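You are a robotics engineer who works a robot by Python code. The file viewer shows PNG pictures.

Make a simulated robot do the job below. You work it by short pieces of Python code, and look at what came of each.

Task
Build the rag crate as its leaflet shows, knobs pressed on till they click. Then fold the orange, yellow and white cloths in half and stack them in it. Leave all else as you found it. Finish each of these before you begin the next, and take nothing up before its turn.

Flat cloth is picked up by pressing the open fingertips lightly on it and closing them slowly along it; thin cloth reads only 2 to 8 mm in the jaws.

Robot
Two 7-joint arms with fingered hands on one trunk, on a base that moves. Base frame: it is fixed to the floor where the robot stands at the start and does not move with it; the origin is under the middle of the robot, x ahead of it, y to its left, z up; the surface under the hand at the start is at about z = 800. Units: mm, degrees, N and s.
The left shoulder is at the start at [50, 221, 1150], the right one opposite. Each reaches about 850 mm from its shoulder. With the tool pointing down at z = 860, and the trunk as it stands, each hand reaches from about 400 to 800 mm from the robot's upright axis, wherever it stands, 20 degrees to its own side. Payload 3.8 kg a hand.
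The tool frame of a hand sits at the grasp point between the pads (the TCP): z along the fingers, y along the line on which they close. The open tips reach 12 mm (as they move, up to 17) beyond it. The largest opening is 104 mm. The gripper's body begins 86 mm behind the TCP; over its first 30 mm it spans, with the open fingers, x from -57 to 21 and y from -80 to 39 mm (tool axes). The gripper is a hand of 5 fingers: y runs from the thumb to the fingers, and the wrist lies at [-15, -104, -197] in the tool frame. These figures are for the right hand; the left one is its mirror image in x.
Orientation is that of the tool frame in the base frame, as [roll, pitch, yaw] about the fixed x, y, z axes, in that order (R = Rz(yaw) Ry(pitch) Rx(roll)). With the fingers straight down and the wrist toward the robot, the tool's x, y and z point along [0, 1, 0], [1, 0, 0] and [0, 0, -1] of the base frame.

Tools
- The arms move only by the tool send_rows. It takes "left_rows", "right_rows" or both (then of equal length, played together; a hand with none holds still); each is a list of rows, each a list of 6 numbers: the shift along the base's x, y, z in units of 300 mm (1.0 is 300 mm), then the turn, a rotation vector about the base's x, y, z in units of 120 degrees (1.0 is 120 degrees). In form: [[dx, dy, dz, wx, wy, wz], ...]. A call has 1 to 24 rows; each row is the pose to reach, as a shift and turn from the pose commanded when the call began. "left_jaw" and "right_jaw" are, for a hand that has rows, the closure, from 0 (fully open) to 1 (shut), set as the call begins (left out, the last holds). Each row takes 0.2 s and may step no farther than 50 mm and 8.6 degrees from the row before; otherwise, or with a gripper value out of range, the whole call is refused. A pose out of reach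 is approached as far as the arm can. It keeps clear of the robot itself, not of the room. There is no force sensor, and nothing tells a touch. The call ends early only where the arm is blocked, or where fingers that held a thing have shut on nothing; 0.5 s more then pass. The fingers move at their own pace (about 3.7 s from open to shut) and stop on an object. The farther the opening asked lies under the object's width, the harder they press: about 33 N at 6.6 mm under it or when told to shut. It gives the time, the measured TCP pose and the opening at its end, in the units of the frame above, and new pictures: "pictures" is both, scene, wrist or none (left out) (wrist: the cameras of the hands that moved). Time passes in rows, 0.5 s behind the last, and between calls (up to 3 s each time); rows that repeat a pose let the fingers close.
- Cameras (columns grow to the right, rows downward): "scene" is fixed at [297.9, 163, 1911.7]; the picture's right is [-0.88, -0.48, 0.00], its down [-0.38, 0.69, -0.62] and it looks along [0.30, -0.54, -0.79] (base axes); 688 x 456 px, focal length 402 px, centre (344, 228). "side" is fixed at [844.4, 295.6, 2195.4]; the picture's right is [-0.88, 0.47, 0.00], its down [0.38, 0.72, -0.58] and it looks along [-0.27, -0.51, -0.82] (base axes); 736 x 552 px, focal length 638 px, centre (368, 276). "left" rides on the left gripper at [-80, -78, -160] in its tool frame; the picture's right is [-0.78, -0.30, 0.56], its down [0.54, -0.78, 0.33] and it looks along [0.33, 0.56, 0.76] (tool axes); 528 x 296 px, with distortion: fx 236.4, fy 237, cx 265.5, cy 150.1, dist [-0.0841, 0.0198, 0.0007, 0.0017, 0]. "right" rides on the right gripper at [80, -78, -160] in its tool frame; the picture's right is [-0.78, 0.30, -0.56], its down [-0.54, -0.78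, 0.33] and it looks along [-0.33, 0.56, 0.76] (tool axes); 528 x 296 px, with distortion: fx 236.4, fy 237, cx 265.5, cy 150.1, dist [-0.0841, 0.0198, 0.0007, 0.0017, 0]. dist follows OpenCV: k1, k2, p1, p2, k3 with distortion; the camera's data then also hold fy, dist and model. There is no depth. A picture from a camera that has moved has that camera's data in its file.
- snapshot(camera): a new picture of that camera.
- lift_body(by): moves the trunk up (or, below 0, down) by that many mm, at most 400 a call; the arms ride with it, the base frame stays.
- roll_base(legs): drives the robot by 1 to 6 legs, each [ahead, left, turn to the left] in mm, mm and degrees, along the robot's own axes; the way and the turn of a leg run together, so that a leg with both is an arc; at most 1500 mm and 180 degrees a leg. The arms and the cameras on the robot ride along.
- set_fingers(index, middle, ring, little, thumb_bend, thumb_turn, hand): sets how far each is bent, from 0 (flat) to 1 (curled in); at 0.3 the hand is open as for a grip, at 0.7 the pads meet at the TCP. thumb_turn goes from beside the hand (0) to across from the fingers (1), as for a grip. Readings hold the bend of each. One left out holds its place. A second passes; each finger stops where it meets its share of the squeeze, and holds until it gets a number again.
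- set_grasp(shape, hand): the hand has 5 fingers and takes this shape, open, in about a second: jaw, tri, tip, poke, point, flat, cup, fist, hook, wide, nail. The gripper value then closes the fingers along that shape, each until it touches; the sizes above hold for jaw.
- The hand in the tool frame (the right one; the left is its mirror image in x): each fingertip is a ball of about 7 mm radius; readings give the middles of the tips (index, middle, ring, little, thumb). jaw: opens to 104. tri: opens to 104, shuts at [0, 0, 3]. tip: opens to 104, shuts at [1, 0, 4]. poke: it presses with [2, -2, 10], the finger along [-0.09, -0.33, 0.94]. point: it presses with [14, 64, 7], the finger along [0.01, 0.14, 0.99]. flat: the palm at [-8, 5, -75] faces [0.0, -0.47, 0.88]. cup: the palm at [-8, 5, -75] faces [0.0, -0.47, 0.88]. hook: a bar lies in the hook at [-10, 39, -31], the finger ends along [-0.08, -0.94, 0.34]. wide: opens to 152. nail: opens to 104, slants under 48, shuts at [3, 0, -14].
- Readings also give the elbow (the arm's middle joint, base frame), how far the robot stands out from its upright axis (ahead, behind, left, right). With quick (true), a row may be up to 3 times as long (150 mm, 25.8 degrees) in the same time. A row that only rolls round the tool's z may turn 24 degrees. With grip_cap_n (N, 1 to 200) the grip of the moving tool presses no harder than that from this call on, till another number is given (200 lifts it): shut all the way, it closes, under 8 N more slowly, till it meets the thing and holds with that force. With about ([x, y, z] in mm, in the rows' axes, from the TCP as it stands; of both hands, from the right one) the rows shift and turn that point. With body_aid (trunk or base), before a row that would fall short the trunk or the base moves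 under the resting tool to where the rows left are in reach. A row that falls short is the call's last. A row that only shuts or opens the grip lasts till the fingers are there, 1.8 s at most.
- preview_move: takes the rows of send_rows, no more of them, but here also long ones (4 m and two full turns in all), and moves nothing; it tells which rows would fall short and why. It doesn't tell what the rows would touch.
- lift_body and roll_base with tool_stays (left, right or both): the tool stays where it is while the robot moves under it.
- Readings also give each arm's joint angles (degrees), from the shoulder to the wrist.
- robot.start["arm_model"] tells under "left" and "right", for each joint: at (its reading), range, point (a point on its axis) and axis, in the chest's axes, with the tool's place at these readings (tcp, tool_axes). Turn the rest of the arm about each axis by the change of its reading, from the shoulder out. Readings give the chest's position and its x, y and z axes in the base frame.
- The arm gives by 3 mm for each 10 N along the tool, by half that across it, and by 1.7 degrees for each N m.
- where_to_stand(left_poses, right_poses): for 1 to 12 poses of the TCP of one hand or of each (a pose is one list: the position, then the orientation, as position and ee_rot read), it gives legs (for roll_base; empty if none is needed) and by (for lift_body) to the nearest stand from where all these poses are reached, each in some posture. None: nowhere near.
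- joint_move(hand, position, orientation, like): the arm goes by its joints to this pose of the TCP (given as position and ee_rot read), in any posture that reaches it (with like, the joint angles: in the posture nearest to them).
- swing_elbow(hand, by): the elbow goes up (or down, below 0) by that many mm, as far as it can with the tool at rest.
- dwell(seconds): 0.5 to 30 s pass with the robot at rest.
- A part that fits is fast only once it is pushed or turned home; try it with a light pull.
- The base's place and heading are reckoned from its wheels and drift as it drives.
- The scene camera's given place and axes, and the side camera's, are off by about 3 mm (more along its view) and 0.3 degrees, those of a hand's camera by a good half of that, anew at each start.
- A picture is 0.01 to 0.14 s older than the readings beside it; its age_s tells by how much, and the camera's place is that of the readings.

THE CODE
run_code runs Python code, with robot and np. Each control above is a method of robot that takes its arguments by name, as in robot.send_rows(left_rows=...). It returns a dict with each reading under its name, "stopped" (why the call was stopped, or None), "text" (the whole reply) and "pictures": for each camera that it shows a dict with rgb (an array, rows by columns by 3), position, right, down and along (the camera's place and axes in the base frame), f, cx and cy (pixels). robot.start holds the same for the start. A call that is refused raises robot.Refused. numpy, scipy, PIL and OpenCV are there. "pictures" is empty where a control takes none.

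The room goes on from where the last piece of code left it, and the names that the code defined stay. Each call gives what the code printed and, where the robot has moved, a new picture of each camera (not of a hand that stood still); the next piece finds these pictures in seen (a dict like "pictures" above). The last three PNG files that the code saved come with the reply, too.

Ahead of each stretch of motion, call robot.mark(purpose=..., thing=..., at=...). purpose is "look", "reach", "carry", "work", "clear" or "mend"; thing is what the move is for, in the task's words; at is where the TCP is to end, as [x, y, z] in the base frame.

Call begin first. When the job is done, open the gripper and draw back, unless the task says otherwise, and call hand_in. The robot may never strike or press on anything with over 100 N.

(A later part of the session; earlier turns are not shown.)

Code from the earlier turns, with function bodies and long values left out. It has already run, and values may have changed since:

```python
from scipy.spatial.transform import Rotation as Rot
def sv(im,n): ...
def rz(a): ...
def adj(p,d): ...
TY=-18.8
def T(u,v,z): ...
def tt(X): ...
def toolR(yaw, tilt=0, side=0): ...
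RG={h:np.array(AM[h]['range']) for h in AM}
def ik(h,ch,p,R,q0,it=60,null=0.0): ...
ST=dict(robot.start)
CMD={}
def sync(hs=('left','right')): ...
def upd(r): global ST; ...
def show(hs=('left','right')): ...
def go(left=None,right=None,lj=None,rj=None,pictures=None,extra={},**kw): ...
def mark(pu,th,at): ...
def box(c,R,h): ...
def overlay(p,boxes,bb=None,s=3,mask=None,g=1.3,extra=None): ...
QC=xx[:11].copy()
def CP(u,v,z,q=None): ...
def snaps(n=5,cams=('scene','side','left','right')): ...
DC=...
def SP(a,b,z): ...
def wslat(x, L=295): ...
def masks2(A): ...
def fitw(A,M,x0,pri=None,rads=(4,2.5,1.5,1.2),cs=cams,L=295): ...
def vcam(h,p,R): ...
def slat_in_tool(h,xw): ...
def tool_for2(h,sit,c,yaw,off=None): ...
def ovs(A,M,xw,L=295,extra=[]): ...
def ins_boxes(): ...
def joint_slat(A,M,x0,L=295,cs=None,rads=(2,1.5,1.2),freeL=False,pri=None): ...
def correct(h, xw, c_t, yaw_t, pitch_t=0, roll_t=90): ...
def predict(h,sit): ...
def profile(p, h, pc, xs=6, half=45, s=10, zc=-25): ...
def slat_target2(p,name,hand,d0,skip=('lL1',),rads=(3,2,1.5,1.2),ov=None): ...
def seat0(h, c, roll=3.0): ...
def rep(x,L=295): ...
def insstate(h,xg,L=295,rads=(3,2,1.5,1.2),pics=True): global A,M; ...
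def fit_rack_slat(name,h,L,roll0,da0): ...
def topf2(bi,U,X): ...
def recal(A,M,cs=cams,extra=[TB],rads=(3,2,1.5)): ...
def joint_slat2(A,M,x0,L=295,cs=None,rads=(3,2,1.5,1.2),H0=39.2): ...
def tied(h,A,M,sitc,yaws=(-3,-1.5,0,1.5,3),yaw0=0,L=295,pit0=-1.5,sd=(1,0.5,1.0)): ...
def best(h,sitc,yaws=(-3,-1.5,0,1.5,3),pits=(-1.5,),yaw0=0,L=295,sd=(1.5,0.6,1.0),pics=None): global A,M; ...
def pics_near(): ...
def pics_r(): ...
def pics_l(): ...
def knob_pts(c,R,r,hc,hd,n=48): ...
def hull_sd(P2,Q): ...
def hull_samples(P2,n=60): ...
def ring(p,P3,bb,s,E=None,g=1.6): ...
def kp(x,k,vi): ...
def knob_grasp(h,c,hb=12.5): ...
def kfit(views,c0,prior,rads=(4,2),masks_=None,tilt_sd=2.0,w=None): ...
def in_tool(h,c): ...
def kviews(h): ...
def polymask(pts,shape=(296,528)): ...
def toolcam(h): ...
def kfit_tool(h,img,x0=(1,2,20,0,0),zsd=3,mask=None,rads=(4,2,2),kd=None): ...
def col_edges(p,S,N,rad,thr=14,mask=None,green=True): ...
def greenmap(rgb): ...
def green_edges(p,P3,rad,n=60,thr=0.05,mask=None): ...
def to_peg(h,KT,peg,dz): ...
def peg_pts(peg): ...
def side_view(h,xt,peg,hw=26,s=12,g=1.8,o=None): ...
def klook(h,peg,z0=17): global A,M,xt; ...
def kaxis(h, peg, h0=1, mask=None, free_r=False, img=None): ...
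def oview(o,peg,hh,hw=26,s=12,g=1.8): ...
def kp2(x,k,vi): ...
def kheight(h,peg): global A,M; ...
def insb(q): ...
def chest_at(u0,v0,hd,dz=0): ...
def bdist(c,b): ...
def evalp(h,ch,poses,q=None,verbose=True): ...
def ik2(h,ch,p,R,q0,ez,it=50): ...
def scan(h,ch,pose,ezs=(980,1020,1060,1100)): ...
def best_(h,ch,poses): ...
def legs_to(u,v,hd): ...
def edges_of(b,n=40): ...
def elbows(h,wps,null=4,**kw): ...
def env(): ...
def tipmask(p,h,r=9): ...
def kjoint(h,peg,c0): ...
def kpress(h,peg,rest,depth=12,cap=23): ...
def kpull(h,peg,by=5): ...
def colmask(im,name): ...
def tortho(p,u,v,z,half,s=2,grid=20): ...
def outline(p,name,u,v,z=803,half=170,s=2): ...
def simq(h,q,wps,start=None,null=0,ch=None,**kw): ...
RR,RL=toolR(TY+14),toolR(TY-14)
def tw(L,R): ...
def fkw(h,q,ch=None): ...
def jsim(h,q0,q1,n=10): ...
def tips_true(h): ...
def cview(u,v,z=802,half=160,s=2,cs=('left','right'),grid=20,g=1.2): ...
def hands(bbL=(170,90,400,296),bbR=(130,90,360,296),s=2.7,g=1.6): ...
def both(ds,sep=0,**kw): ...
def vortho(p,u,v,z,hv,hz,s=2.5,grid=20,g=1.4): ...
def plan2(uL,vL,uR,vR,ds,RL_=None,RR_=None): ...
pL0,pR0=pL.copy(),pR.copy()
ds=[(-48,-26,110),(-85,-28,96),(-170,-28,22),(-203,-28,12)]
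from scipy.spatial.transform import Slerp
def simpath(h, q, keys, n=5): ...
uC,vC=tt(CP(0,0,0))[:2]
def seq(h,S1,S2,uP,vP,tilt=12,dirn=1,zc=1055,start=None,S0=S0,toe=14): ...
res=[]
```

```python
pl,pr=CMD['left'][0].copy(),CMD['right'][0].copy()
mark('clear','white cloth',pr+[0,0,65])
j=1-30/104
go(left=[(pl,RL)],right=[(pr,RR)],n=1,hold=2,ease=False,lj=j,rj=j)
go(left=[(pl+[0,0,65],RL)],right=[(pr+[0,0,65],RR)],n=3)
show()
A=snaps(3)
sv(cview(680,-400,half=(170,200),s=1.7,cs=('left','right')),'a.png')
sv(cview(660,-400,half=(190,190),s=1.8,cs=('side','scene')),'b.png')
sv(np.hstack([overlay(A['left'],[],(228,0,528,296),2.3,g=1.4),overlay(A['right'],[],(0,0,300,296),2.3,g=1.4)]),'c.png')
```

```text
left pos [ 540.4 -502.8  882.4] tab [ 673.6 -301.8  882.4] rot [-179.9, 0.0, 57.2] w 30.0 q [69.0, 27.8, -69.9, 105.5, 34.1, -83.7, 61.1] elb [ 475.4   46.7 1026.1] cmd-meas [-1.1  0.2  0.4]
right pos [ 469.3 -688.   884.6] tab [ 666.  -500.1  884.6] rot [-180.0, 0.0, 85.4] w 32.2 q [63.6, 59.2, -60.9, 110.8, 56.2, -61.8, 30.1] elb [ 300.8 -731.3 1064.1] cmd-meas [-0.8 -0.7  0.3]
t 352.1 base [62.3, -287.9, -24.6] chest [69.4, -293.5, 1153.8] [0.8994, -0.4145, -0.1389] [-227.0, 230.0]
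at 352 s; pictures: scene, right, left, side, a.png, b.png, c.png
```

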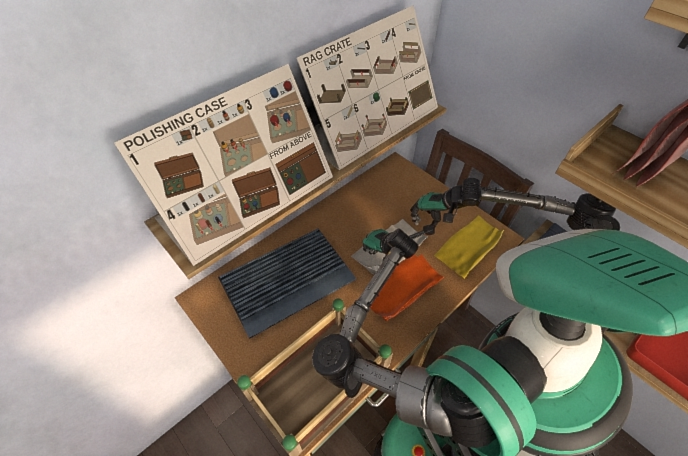

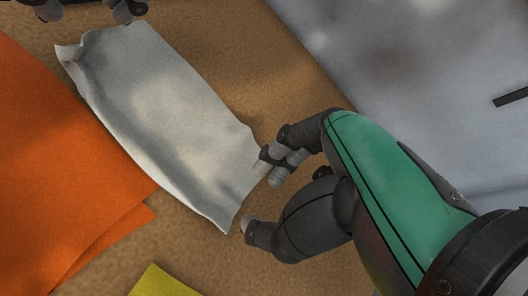

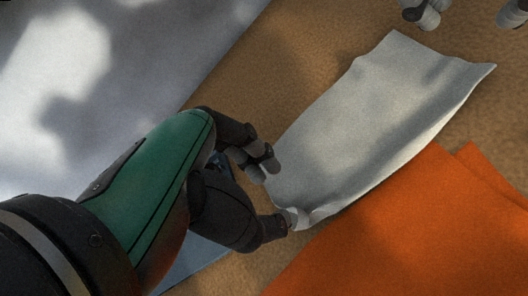

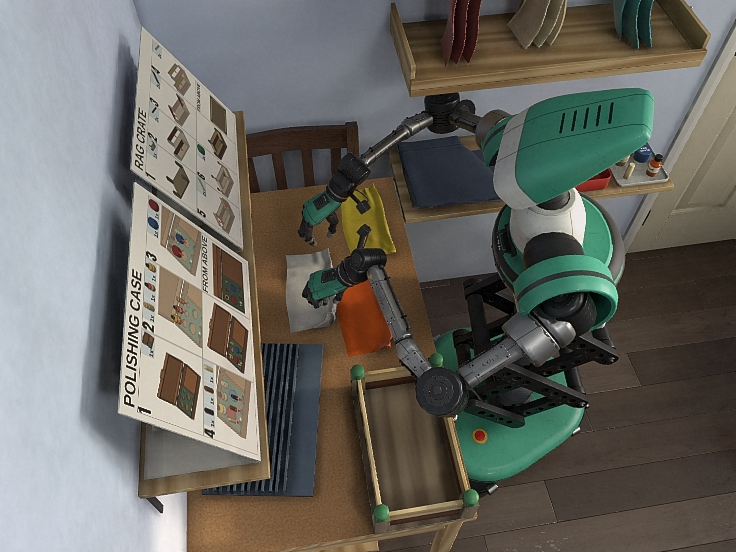

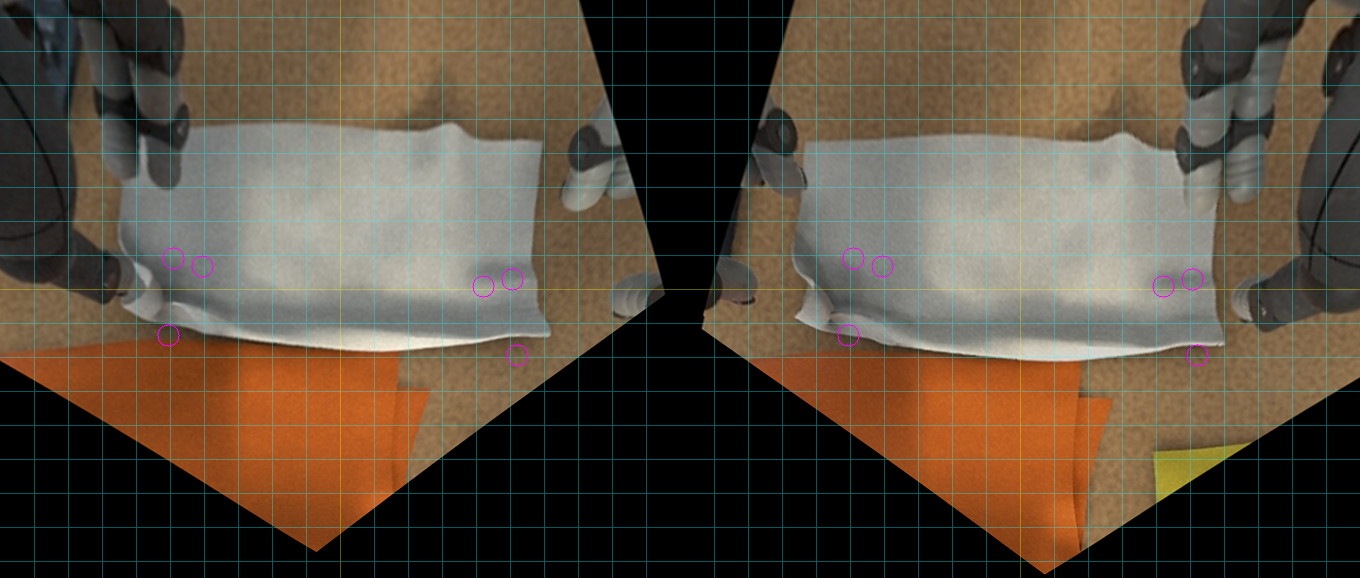

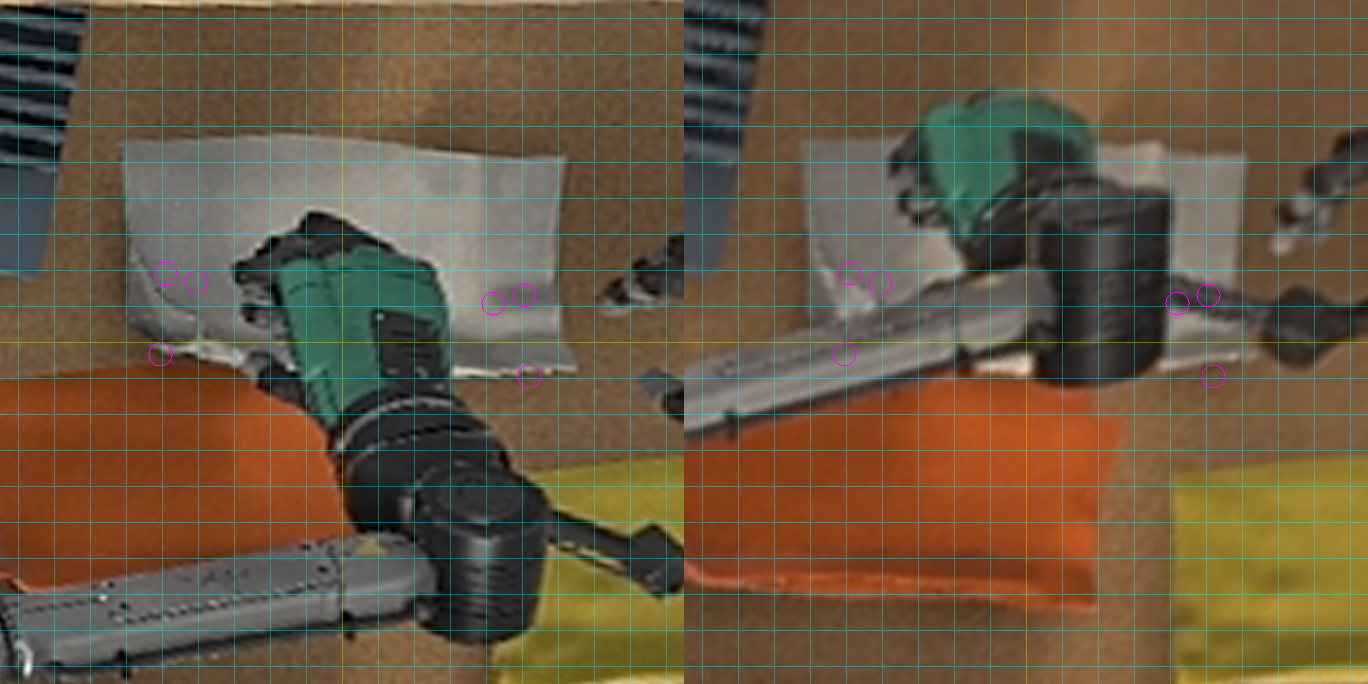

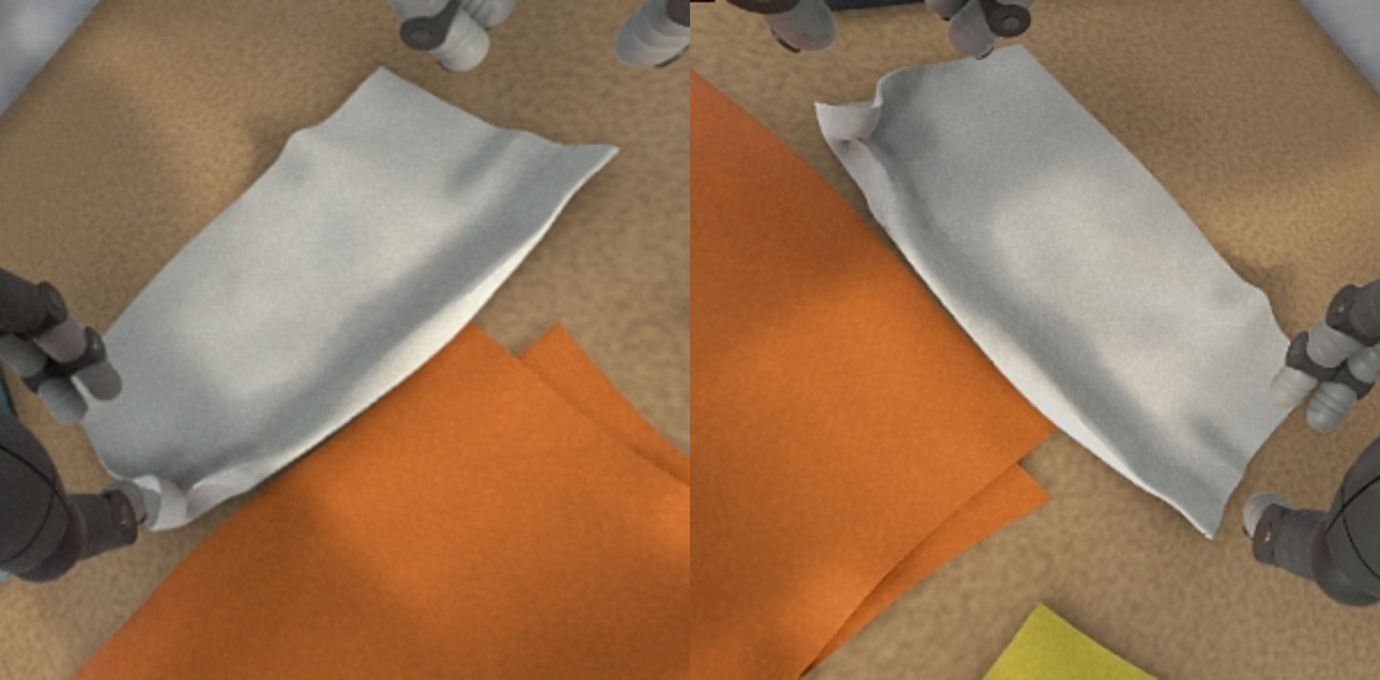

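```python
lg=legs_to(0,-205,0); print(lg)
mark('reach','orange cloth',T(520,-400,885))
r=upd(robot.roll_base(legs=lg)); sync(); print(r['stopped']); show()
A=snaps(4)
sv(cview(570,-312,half=(150,200),s=1.7,cs=('left','right')),'a.png')
sv(cview(570,-312,half=(190,190),s=1.8,cs=('side','scene')),'b.png')
sv(np.hstack([overlay(A['left'],[],(228,0,528,296),2.3,g=1.4),overlay(A['right'],[],(0,0,300,296),2.3,g=1.4)]),'c.png')
```

```text
[[-154.02925567859808, 39.74154249954171, 5.800000000000001]]
None
left pos [ 429.1 -353.9  883.3] tab [ 520.3 -196.7  883.3] rot [-180.0, 0.0, 63.5] w 30.0 q [69.0, 27.8, -69.9, 105.5, 34.1, -83.8, 61.2] elb [ 287.3  127.4 1026. ] cmd-meas [0. 0. 0.]
right pos [ 379.6 -545.6  886.1] tab [ 535.2 -394.2  886.1] rot [180.0, 0.1, 91.6] w 32.2 q [63.6, 59.2, -60.9, 110.7, 56.2, -61.9, 30.1] elb [ 198.7 -664.4 1063.9] cmd-meas [0. 0. 0.]
t 353.9 base [-70.4, -192.6, -18.5] chest [-61.6, -196.5, 1154.2] [0.9392, -0.3148, -0.1372] [-227.0, 230.0]
at 354 s; pictures: scene, right, left, side, a.png, b.png, c.png
```

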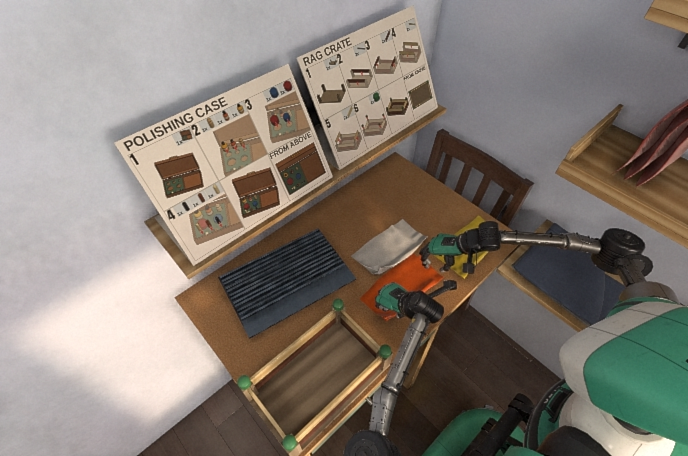

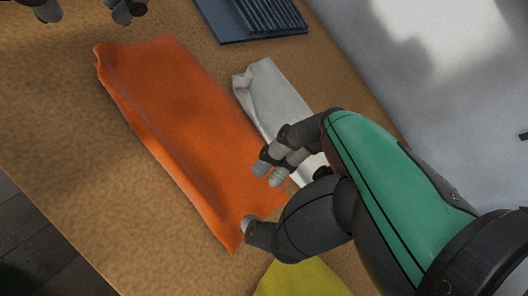

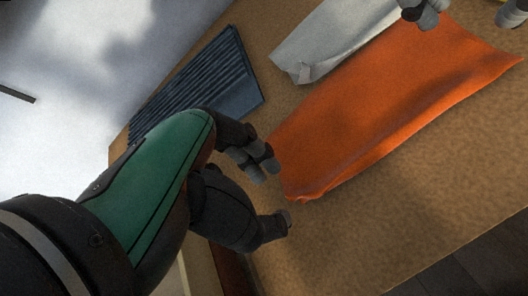

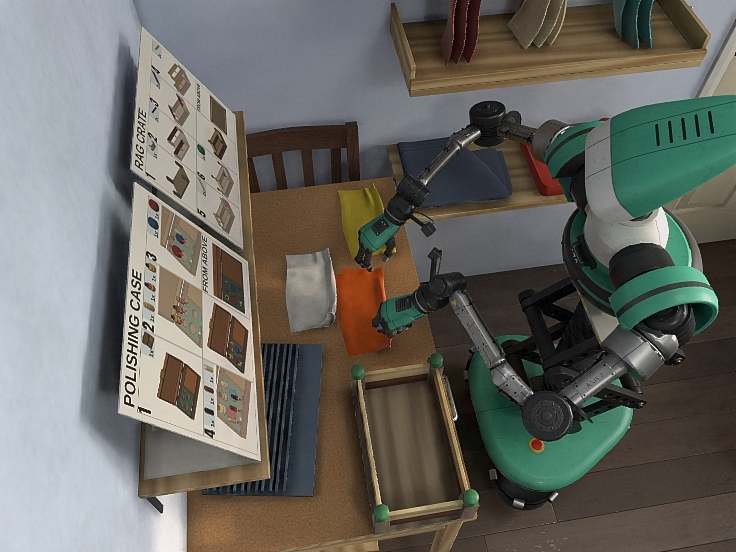

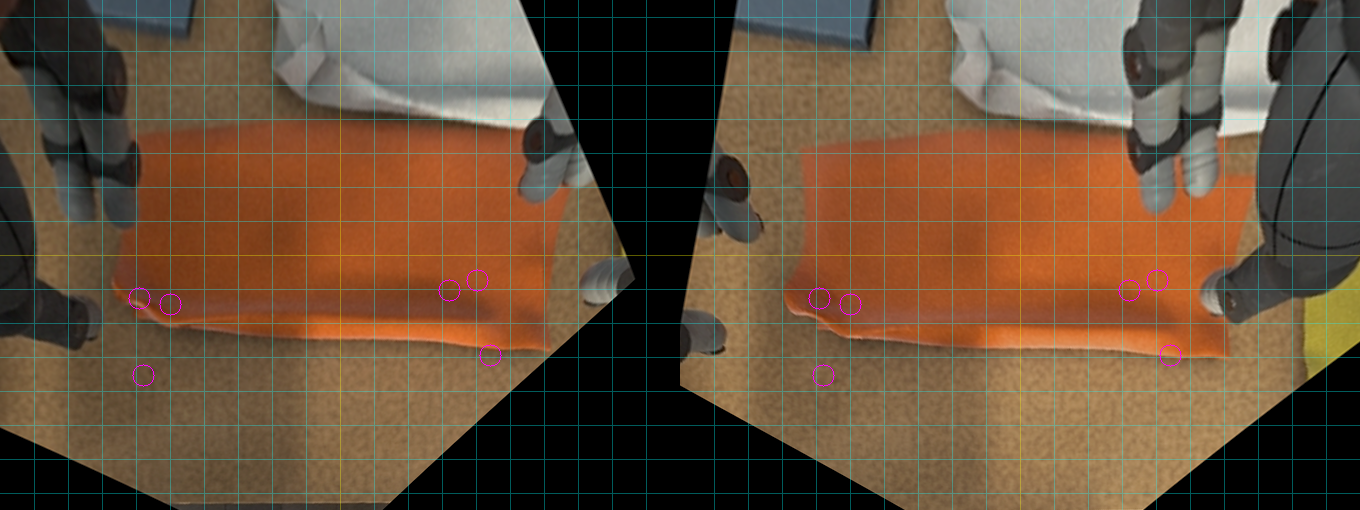

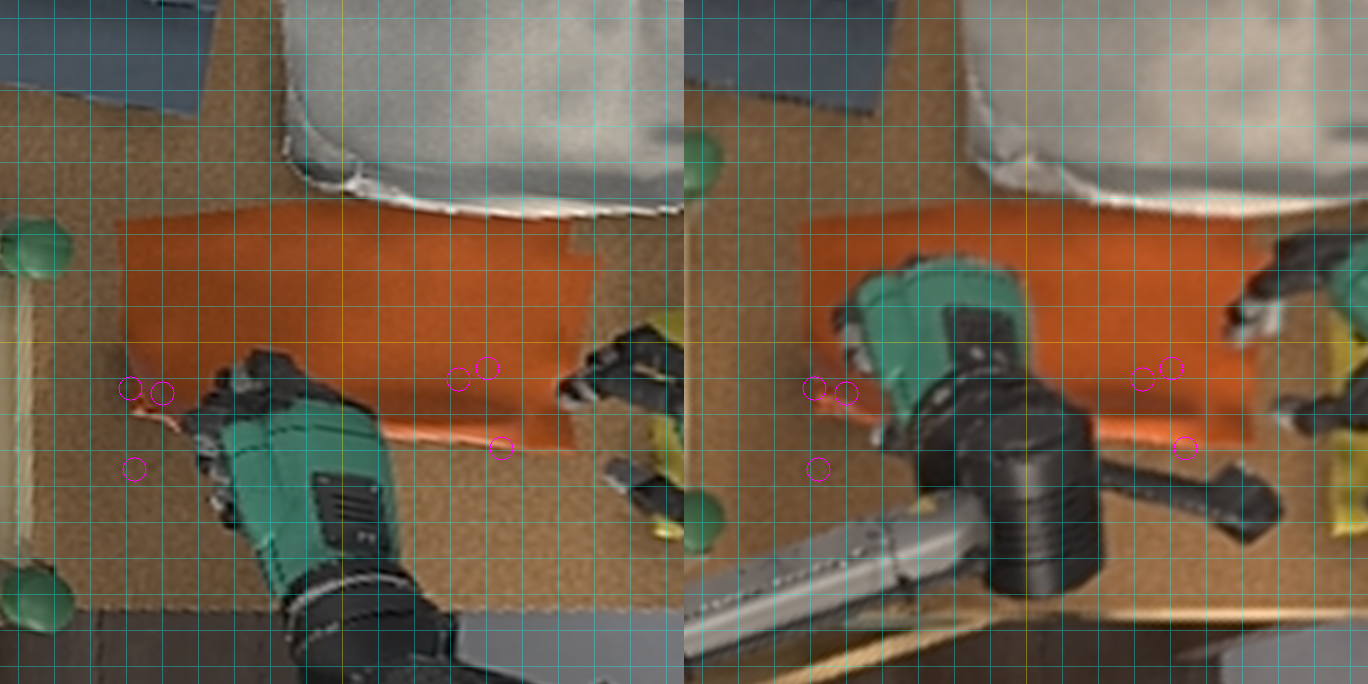

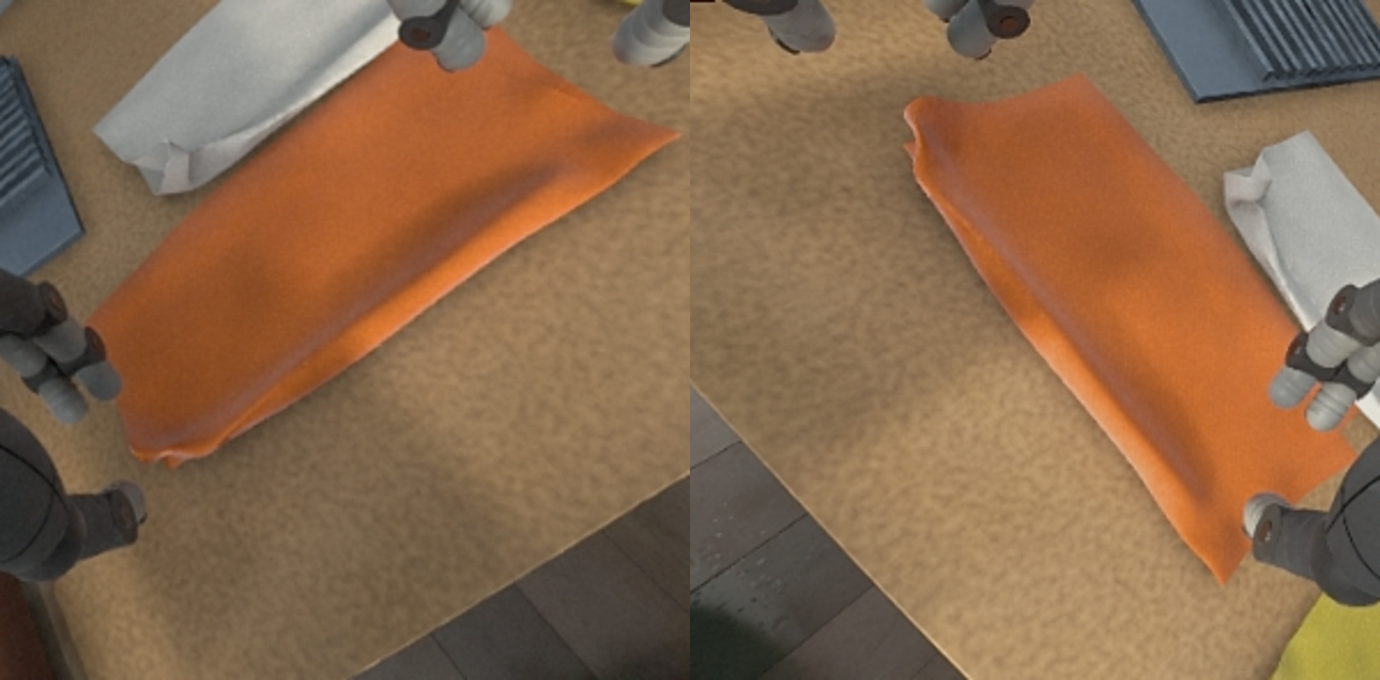

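```python
A=snaps(8)
ims=[cview(535,-312,z=802,half=(38,150),s=4.4,cs=(c,),grid=10,g=1.4) for c in('left','right','side','scene')]
sv(np.vstack(ims),'a.png')
for c in A: print(c,tt(adj(A[c],DC[c])['position']))
```

```text
scene [ 232.3  252.5 1910.5]
side [ 703.7  553.1 2197.9]
left [ 431.8 -267.1 1046.3]
right [ 431.2 -343.2 1043.3]
at 354 s; pictures: a.png
```

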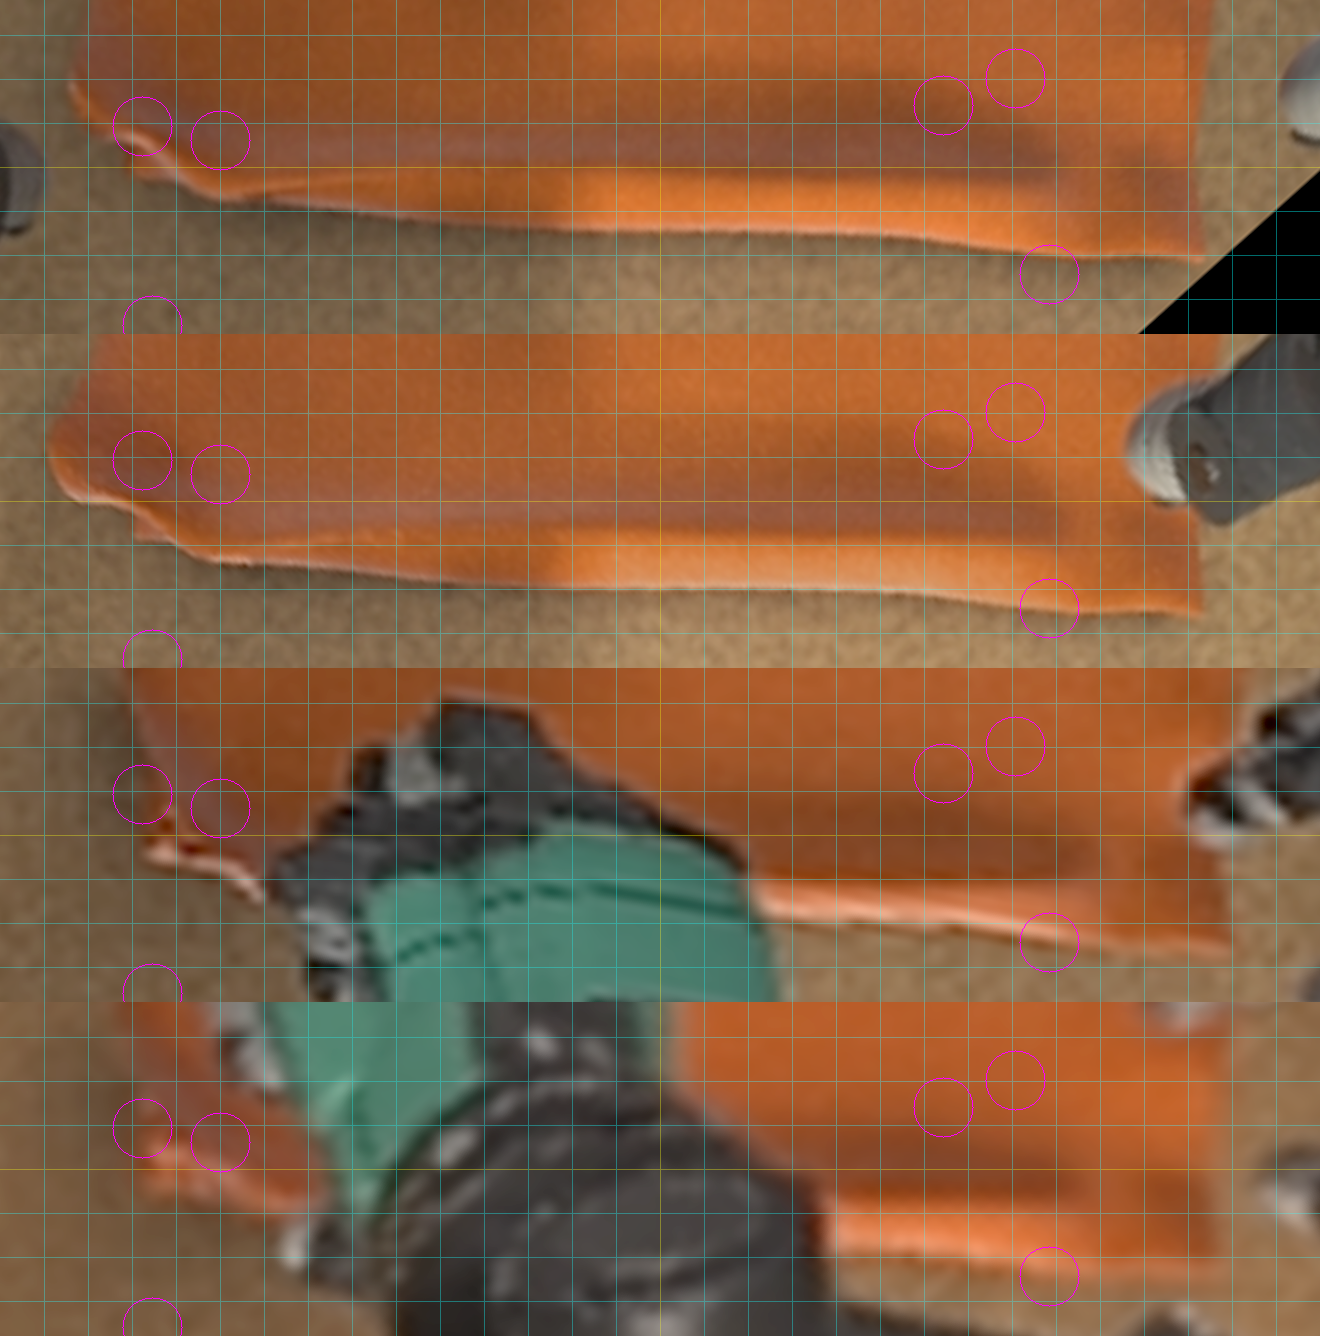

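```python
print(np.round(ST['right_fingertips']),np.round(ST['left_fingertips']))
def tiltR(R,t): return rz(TY)@Rot.from_euler('y',-t,degrees=True).as_matrix()@rz(-TY)@R
def crate_boxes():
    E={}
    for su in(1,-1):
        for s_ in(1,-1): E['post%+d%+d'%(su,s_)]=box(CP(su*90,s_*155,855),rz(QC[2]),[15.5,15.5,61])
        E['long%+d'%su]=box(CP(su*90,0,850),rz(QC[2]),[4,150,43]); E['short%+d'%su]=box(CP(0,su*155,850),rz(QC[2]),[90,4,43])
    return E
def hand_fine(h,p,R,op=0):
    sx=1 if h=='right' else -1; o=op/2
    L=[('wrist',-15,-104,-197,48),('w2',-15,-70,-162,42),('palm',-15,-30,-122,40),('palm2',-2,5,-92,27),('palm3',-33,5,-92,27),('thumbbase',0,-45,-85,22),('thumbmid',0,-36-o*.5,-50,15),('thumbdist',0,-22-o*.8,-20,10),('thumbtip',0,-8-o,3,7.5),
       ('cam',84,-84,-168,26),('lit_k',-48,18,-80,11),('lit_p',-47,31,-55,11),('ring_p',-30,32,-50,11),('mid_p',-11,34+o*.5,-42,11),('idx_p',8,34+o*.5,-42,11),('idx_t',6,7+o,4,7.5),('mid_t',-11,7+o,4,7.5)]
    return [(n,p+R@np.array([sx*x,y,z]),r) for n,x,y,z,r in L]+[('rl',p+R@np.array(f_),9) for f_ in ST[h+'_fingertips'][2:4]]
def crate_clear(h,keys,op=0,n=6,lim=14):
    E=crate_boxes(); best={}
    for i,(a,b) in enumerate(zip(keys[:-1],keys[1:])):
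        sl=Slerp([0,1],Rot.from_matrix([a[1],b[1]]))
        for t in np.arange(0,n+1)/n:
            for nm,c,r in hand_fine(h,a[0]*(1-t)+b[0]*t,sl(t).as_matrix(),op):
                for k in E:
                    d=bdist(c,E[k])-r
                    if d<best.get((nm,k),(lim,))[0]: best[(nm,k)]=(round(d),round(i+t,1))
    return best
b=ST['robot x, y, heading']; S1=(*tt(np.array([b[0],b[1],0]))[:2],b[2]-TY,0); print(S1)
for tl in(-10,-20):
  for h,s in(('left',1),('right',-1)):
    R0=toolR(TY-14*s); hv=93
    K_=[(CMD[h][0],CMD[h][1],S1),(T(525,-303+hv*s,810),R0,S1),(T(560,-303+hv*s,940),R0,S1),(T(555,-240+hv*s,1035),tiltR(R0,10),S1),(CP(20,-60+hv*s,1035),tiltR(R0,10),S1),(CP(70,hv*s,985),tiltR(R0,5),S1),(CP(65,hv*s,925),R0,S1),(CP(-25,hv*s,845),tiltR(R0,tl*.8),S1),(CP(-42,hv*s,832),tiltR(R0,tl),S1)]
    q,o=simpath(h,ST[h+'_joint angles'],K_); print(tl,h,[x[:3] for x in o],o[-1][4:]); print('  ',crate_clear(h,K_),crate_clear(h,K_[-1:]*2,op=28,n=1))
```

```text
[[  9.  22.   4.]
 [ -8.  22.   2.]
 [-25.  -7. -55.]
 [-38.  -8. -62.]
 [  0. -22.   3.]] [[ -9.  21.   4.]
 [  9.  22.   4.]
 [ 25.  -7. -56.]
 [ 36.  -8. -62.]
 [  1. -23.   4.]]
(np.float64(-4.575735010748602), np.float64(-205.0121524425111), 0.3000000000000007, 0)
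-10 left [(34, 6, 99), (33, 6, 109), (30, 6, 155), (29, 4, 184), (38, 4, 209), (53, 6, 176), (45, 4, 176), (43, 4, 184)] ([122, 293, 1095], [53, 76, -56, 101, 76, -55, 10])
   {('lit_p', 'post+1+1'): (13, np.float64(6.5)), ('lit_p', 'short+1'): (9, np.float64(7.0)), ('thumbmid', 'long-1'): (3, np.float64(8.0)), ('rl', 'short+1'): (13, np.float64(8.0)), ('lit_k', 'short+1'): (9, np.float64(8.0)), ('palm3', 'short+1'): (12, np.float64(8.0)), ('thumbbase', 'long-1'): (12, np.float64(8.0))} {('palm3', 'short+1'): (12, np.float64(1.0)), ('thumbbase', 'long-1'): (12, np.float64(0.0)), ('thumbmid', 'long-1'): (-3, np.float64(1.0)), ('thumbdist', 'long-1'): (6, np.float64(1.0)), ('lit_k', 'short+1'): (9, np.float64(0.0)), ('lit_p', 'short+1'): (9, np.float64(0.0)), ('rl', 'short+1'): (13, np.float64(1.0))}
-10 right [(33, 4, 78), (34, 4, 73), (30, 4, 58), (27, 6, 65), (12, 2, 174), (11, 2, 184), (13, 2, 149), (18, 2, 145)] ([309, -373, 1028], [72, -5, -77, 71, 38, -79, 60])
   {('lit_p', 'post+1-1'): (13, np.float64(6.5)), ('lit_p', 'short-1'): (9, np.float64(8.0)), ('rl', 'short-1'): (10, np.float64(7.8)), ('thumbmid', 'long-1'): (3, np.float64(8.0)), ('lit_k', 'short-1'): (9, np.float64(8.0)), ('palm3', 'short-1'): (12, np.float64(8.0)), ('thumbbase', 'long-1'): (12, np.float64(8.0))} {('palm3', 'short-1'): (12, np.float64(1.0)), ('thumbbase', 'long-1'): (12, np.float64(0.0)), ('thumbmid', 'long-1'): (-3, np.float64(1.0)), ('thumbdist', 'long-1'): (6, np.float64(1.0)), ('lit_k', 'short-1'): (9, np.float64(0.0)), ('lit_p', 'short-1'): (9, np.float64(1.0)), ('rl', 'short-1'): (10, np.float64(0.0))}
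-20 left [(34, 6, 99), (33, 6, 109), (30, 6, 155), (29, 4, 184), (38, 4, 209), (53, 6, 176), (49, 6, 164), (47, 6, 160)] ([153, 279, 1080], [58, 69, -56, 92, 79, -68, 6])
   {('lit_p', 'post+1+1'): (9, np.float64(6.5)), ('lit_p', 'short+1'): (9, np.float64(7.0)), ('lit_k', 'short+1'): (6, np.float64(8.0)), ('rl', 'short+1'): (13, np.float64(8.0)), ('palm3', 'short+1'): (8, np.float64(8.0)), ('thumbmid', 'long-1'): (13, np.float64(8.0))} {('palm3', 'short+1'): (8, np.float64(1.0)), ('thumbmid', 'long-1'): (7, np.float64(1.0)), ('thumbdist', 'long-1'): (11, np.float64(1.0)), ('lit_k', 'short+1'): (6, np.float64(1.0)), ('lit_p', 'short+1'): (9, np.float64(0.0)), ('rl', 'short+1'): (13, np.float64(1.0))}
-20 right [(33, 4, 78), (34, 4, 73), (30, 4, 58), (27, 6, 65), (12, 2, 174), (11, 2, 184), (12, 2, 146), (14, 2, 139)] ([308, -354, 1036], [73, -9, -72, 61, 47, -81, 52])
   {('lit_p', 'post+1-1'): (9, np.float64(6.5)), ('lit_p', 'short-1'): (9, np.float64(8.0)), ('rl', 'short-1'): (10, np.float64(7.7)), ('lit_k', 'short-1'): (5, np.float64(8.0)), ('palm3', 'short-1'): (7, np.float64(8.0)), ('thumbmid', 'long-1'): (13, np.float64(8.0))} {('palm3', 'short-1'): (7, np.float64(0.0)), ('thumbmid', 'long-1'): (7, np.float64(1.0)), ('thumbdist', 'long-1'): (11, np.float64(1.0)), ('lit_k', 'short-1'): (5, np.float64(0.0)), ('lit_p', 'short-1'): (9, np.float64(1.0)), ('rl', 'short-1'): (10, np.float64(0.0))}
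at 354 s; pictures: none, as the robot has not moved
```

```python
pL=T(533,-203,809); pR=T(519,-391,810)
mark('reach','orange cloth',pR)
go(left=[(pL+[0,0,25],RL),(pL,RL)],right=[(pR+[0,0,25],RR),(pR,RR)],lj=1-26/104,rj=1-40/104,n=5)
show()
A=snaps(4)
sv(np.vstack([cview(570,-312,z=803,half=(80,155),s=4.2,cs=(c,),grid=10,g=1.4) for c in('left','right')]),'a.png')
sv(hands(),'c.png')
```

```text
left pos [ 440.8 -365.7  810.2] tab [ 535.1 -204.1  810.2] rot [179.9, 0.0, 57.1] w 28.4 q [63.5, 26.9, -73.1, 97.7, 30.2, -70.7, 55.1] elb [ 275.4  122.4 1001. ] cmd-meas [-1.7  1.8 -1.2]
right pos [ 366.5 -538.9  810.8] tab [ 520.6 -392.   810.8] rot [179.9, 0.1, 85.2] w 40.8 q [55.1, 58.0, -64.0, 111.0, 41.8, -57.5, 42.6] elb [ 188.  -660.6 1038.1] cmd-meas [-1.2  1.5 -0.8]
t 355.3 base [-70.0, -192.9, -18.5] chest [-60.6, -197.8, 1154.4] [0.9391, -0.3148, -0.1381] [-227.0, 230.0]
at 355 s; pictures: scene, right, left, side, a.png, c.png
```

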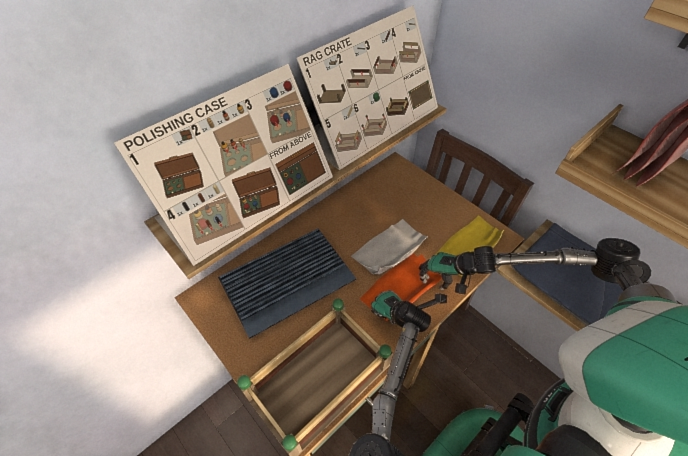

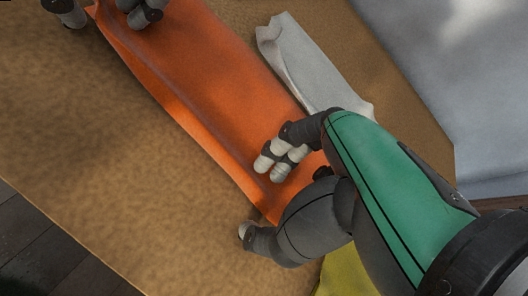

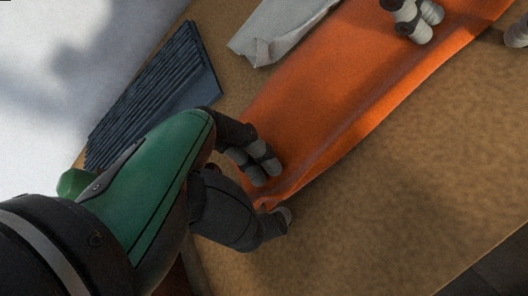

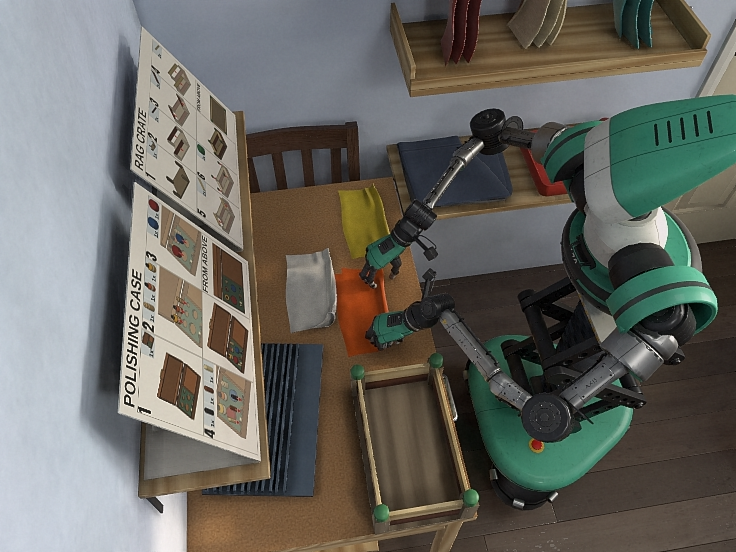

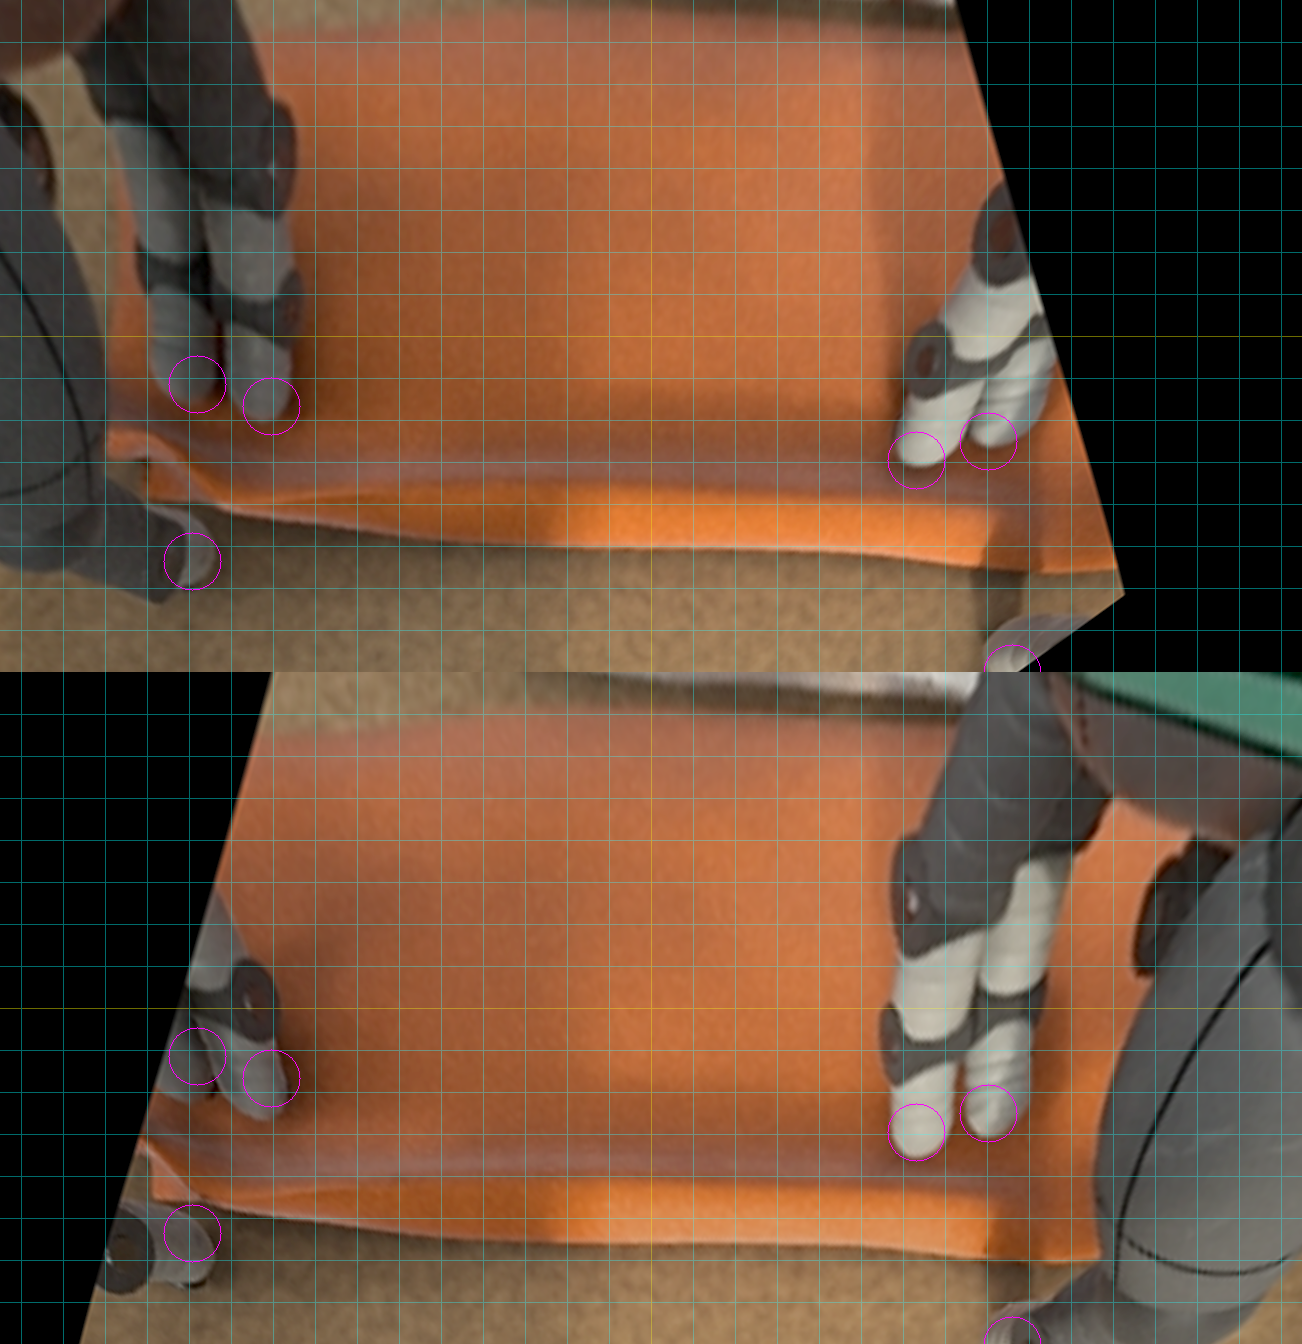

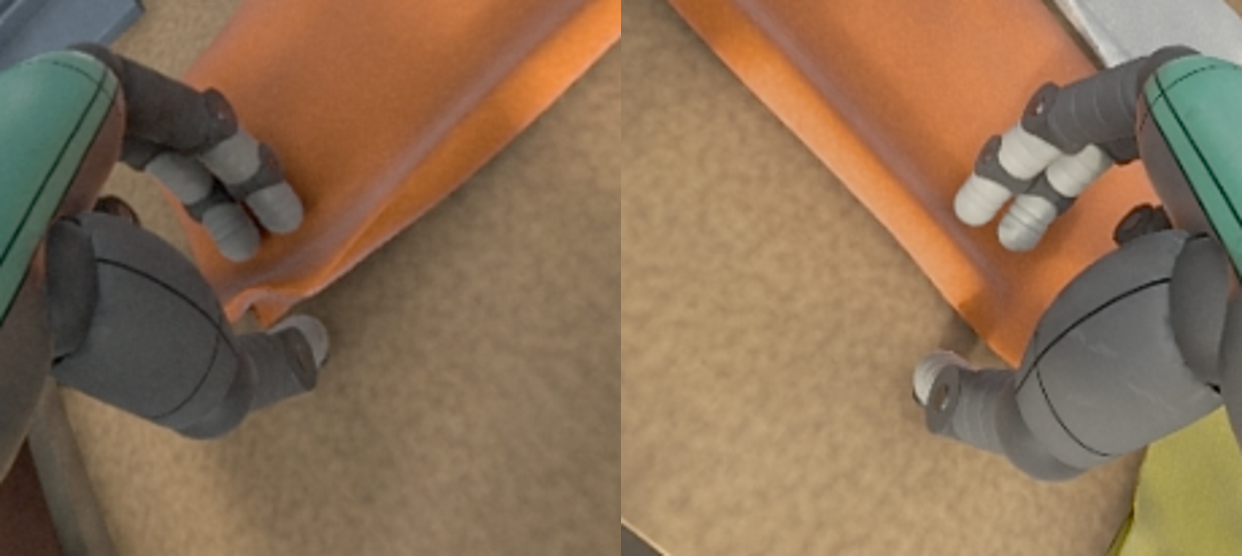

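```python
pL=pL+[0,0,-1.5]; pR=pR+[0,0,-2.0]
go(left=[(pL,RL)],right=[(pR,RR)],n=1,ease=False)
show()
go(left=[(pL,RL)],right=[(pR,RR)],n=1,hold=3,ease=False,lj=1,rj=1,extra=dict(grip_cap_n=20))
show()
pL0,pR0=pL.copy(),pR.copy()
A=snaps(4)
sv(np.vstack([cview(570,-312,z=803,half=(80,155),s=4.2,cs=(c,),grid=10,g=1.4) for c in('left','right')]),'a.png')
sv(cview(570,-312,half=(120,170),s=2,cs=('side','scene')),'b.png')
sv(hands(),'c.png')
```

```text
left pos [ 441.3 -365.8  810.5] tab [ 535.6 -204.1  810.5] rot [179.6, 0.0, 57.1] w 26.4 q [63.5, 26.9, -73.0, 97.6, 30.0, -70.5, 55.1] elb [ 275.4  122.4 1001. ] cmd-meas [-2.2  1.9 -3. ]
right pos [ 367.  -538.9  811.1] tab [ 521.1 -391.9  811.1] rot [179.5, 0.1, 85.2] w 39.2 q [55.0, 58.0, -64.0, 111.0, 41.4, -57.2, 42.7] elb [ 187.8 -660.7 1037.1] cmd-meas [-1.7  1.5 -3.1]
t 356.0 base [-70.0, -192.9, -18.5] chest [-61.0, -197.3, 1154.2] [0.9391, -0.315, -0.1375] [-227.0, 230.0]
left pos [ 440.3 -366.4  811. ] tab [ 534.9 -205.   811. ] rot [179.7, 0.2, 57.0] w 0.0 q [63.5, 26.9, -73.0, 97.7, 30.1, -70.5, 55.1] elb [ 275.4  122.4 1001. ] cmd-meas [-1.2  2.5 -3.5]
right pos [ 366.5 -537.6  810.3] tab [ 520.2 -390.8  810.3] rot [179.7, 0.0, 85.3] w 3.2 q [55.0, 57.8, -64.0, 111.0, 41.5, -57.3, 42.7] elb [ 187.6 -659.6 1037. ] cmd-meas [-1.2  0.2 -2.3]
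t 359.9 base [-70.0, -192.9, -18.5] chest [-61.1, -197.3, 1154.1] [0.9391, -0.3149, -0.1374] [-227.0, 230.0]
at 360 s; pictures: scene, right, left, side, a.png, b.png, c.png
```

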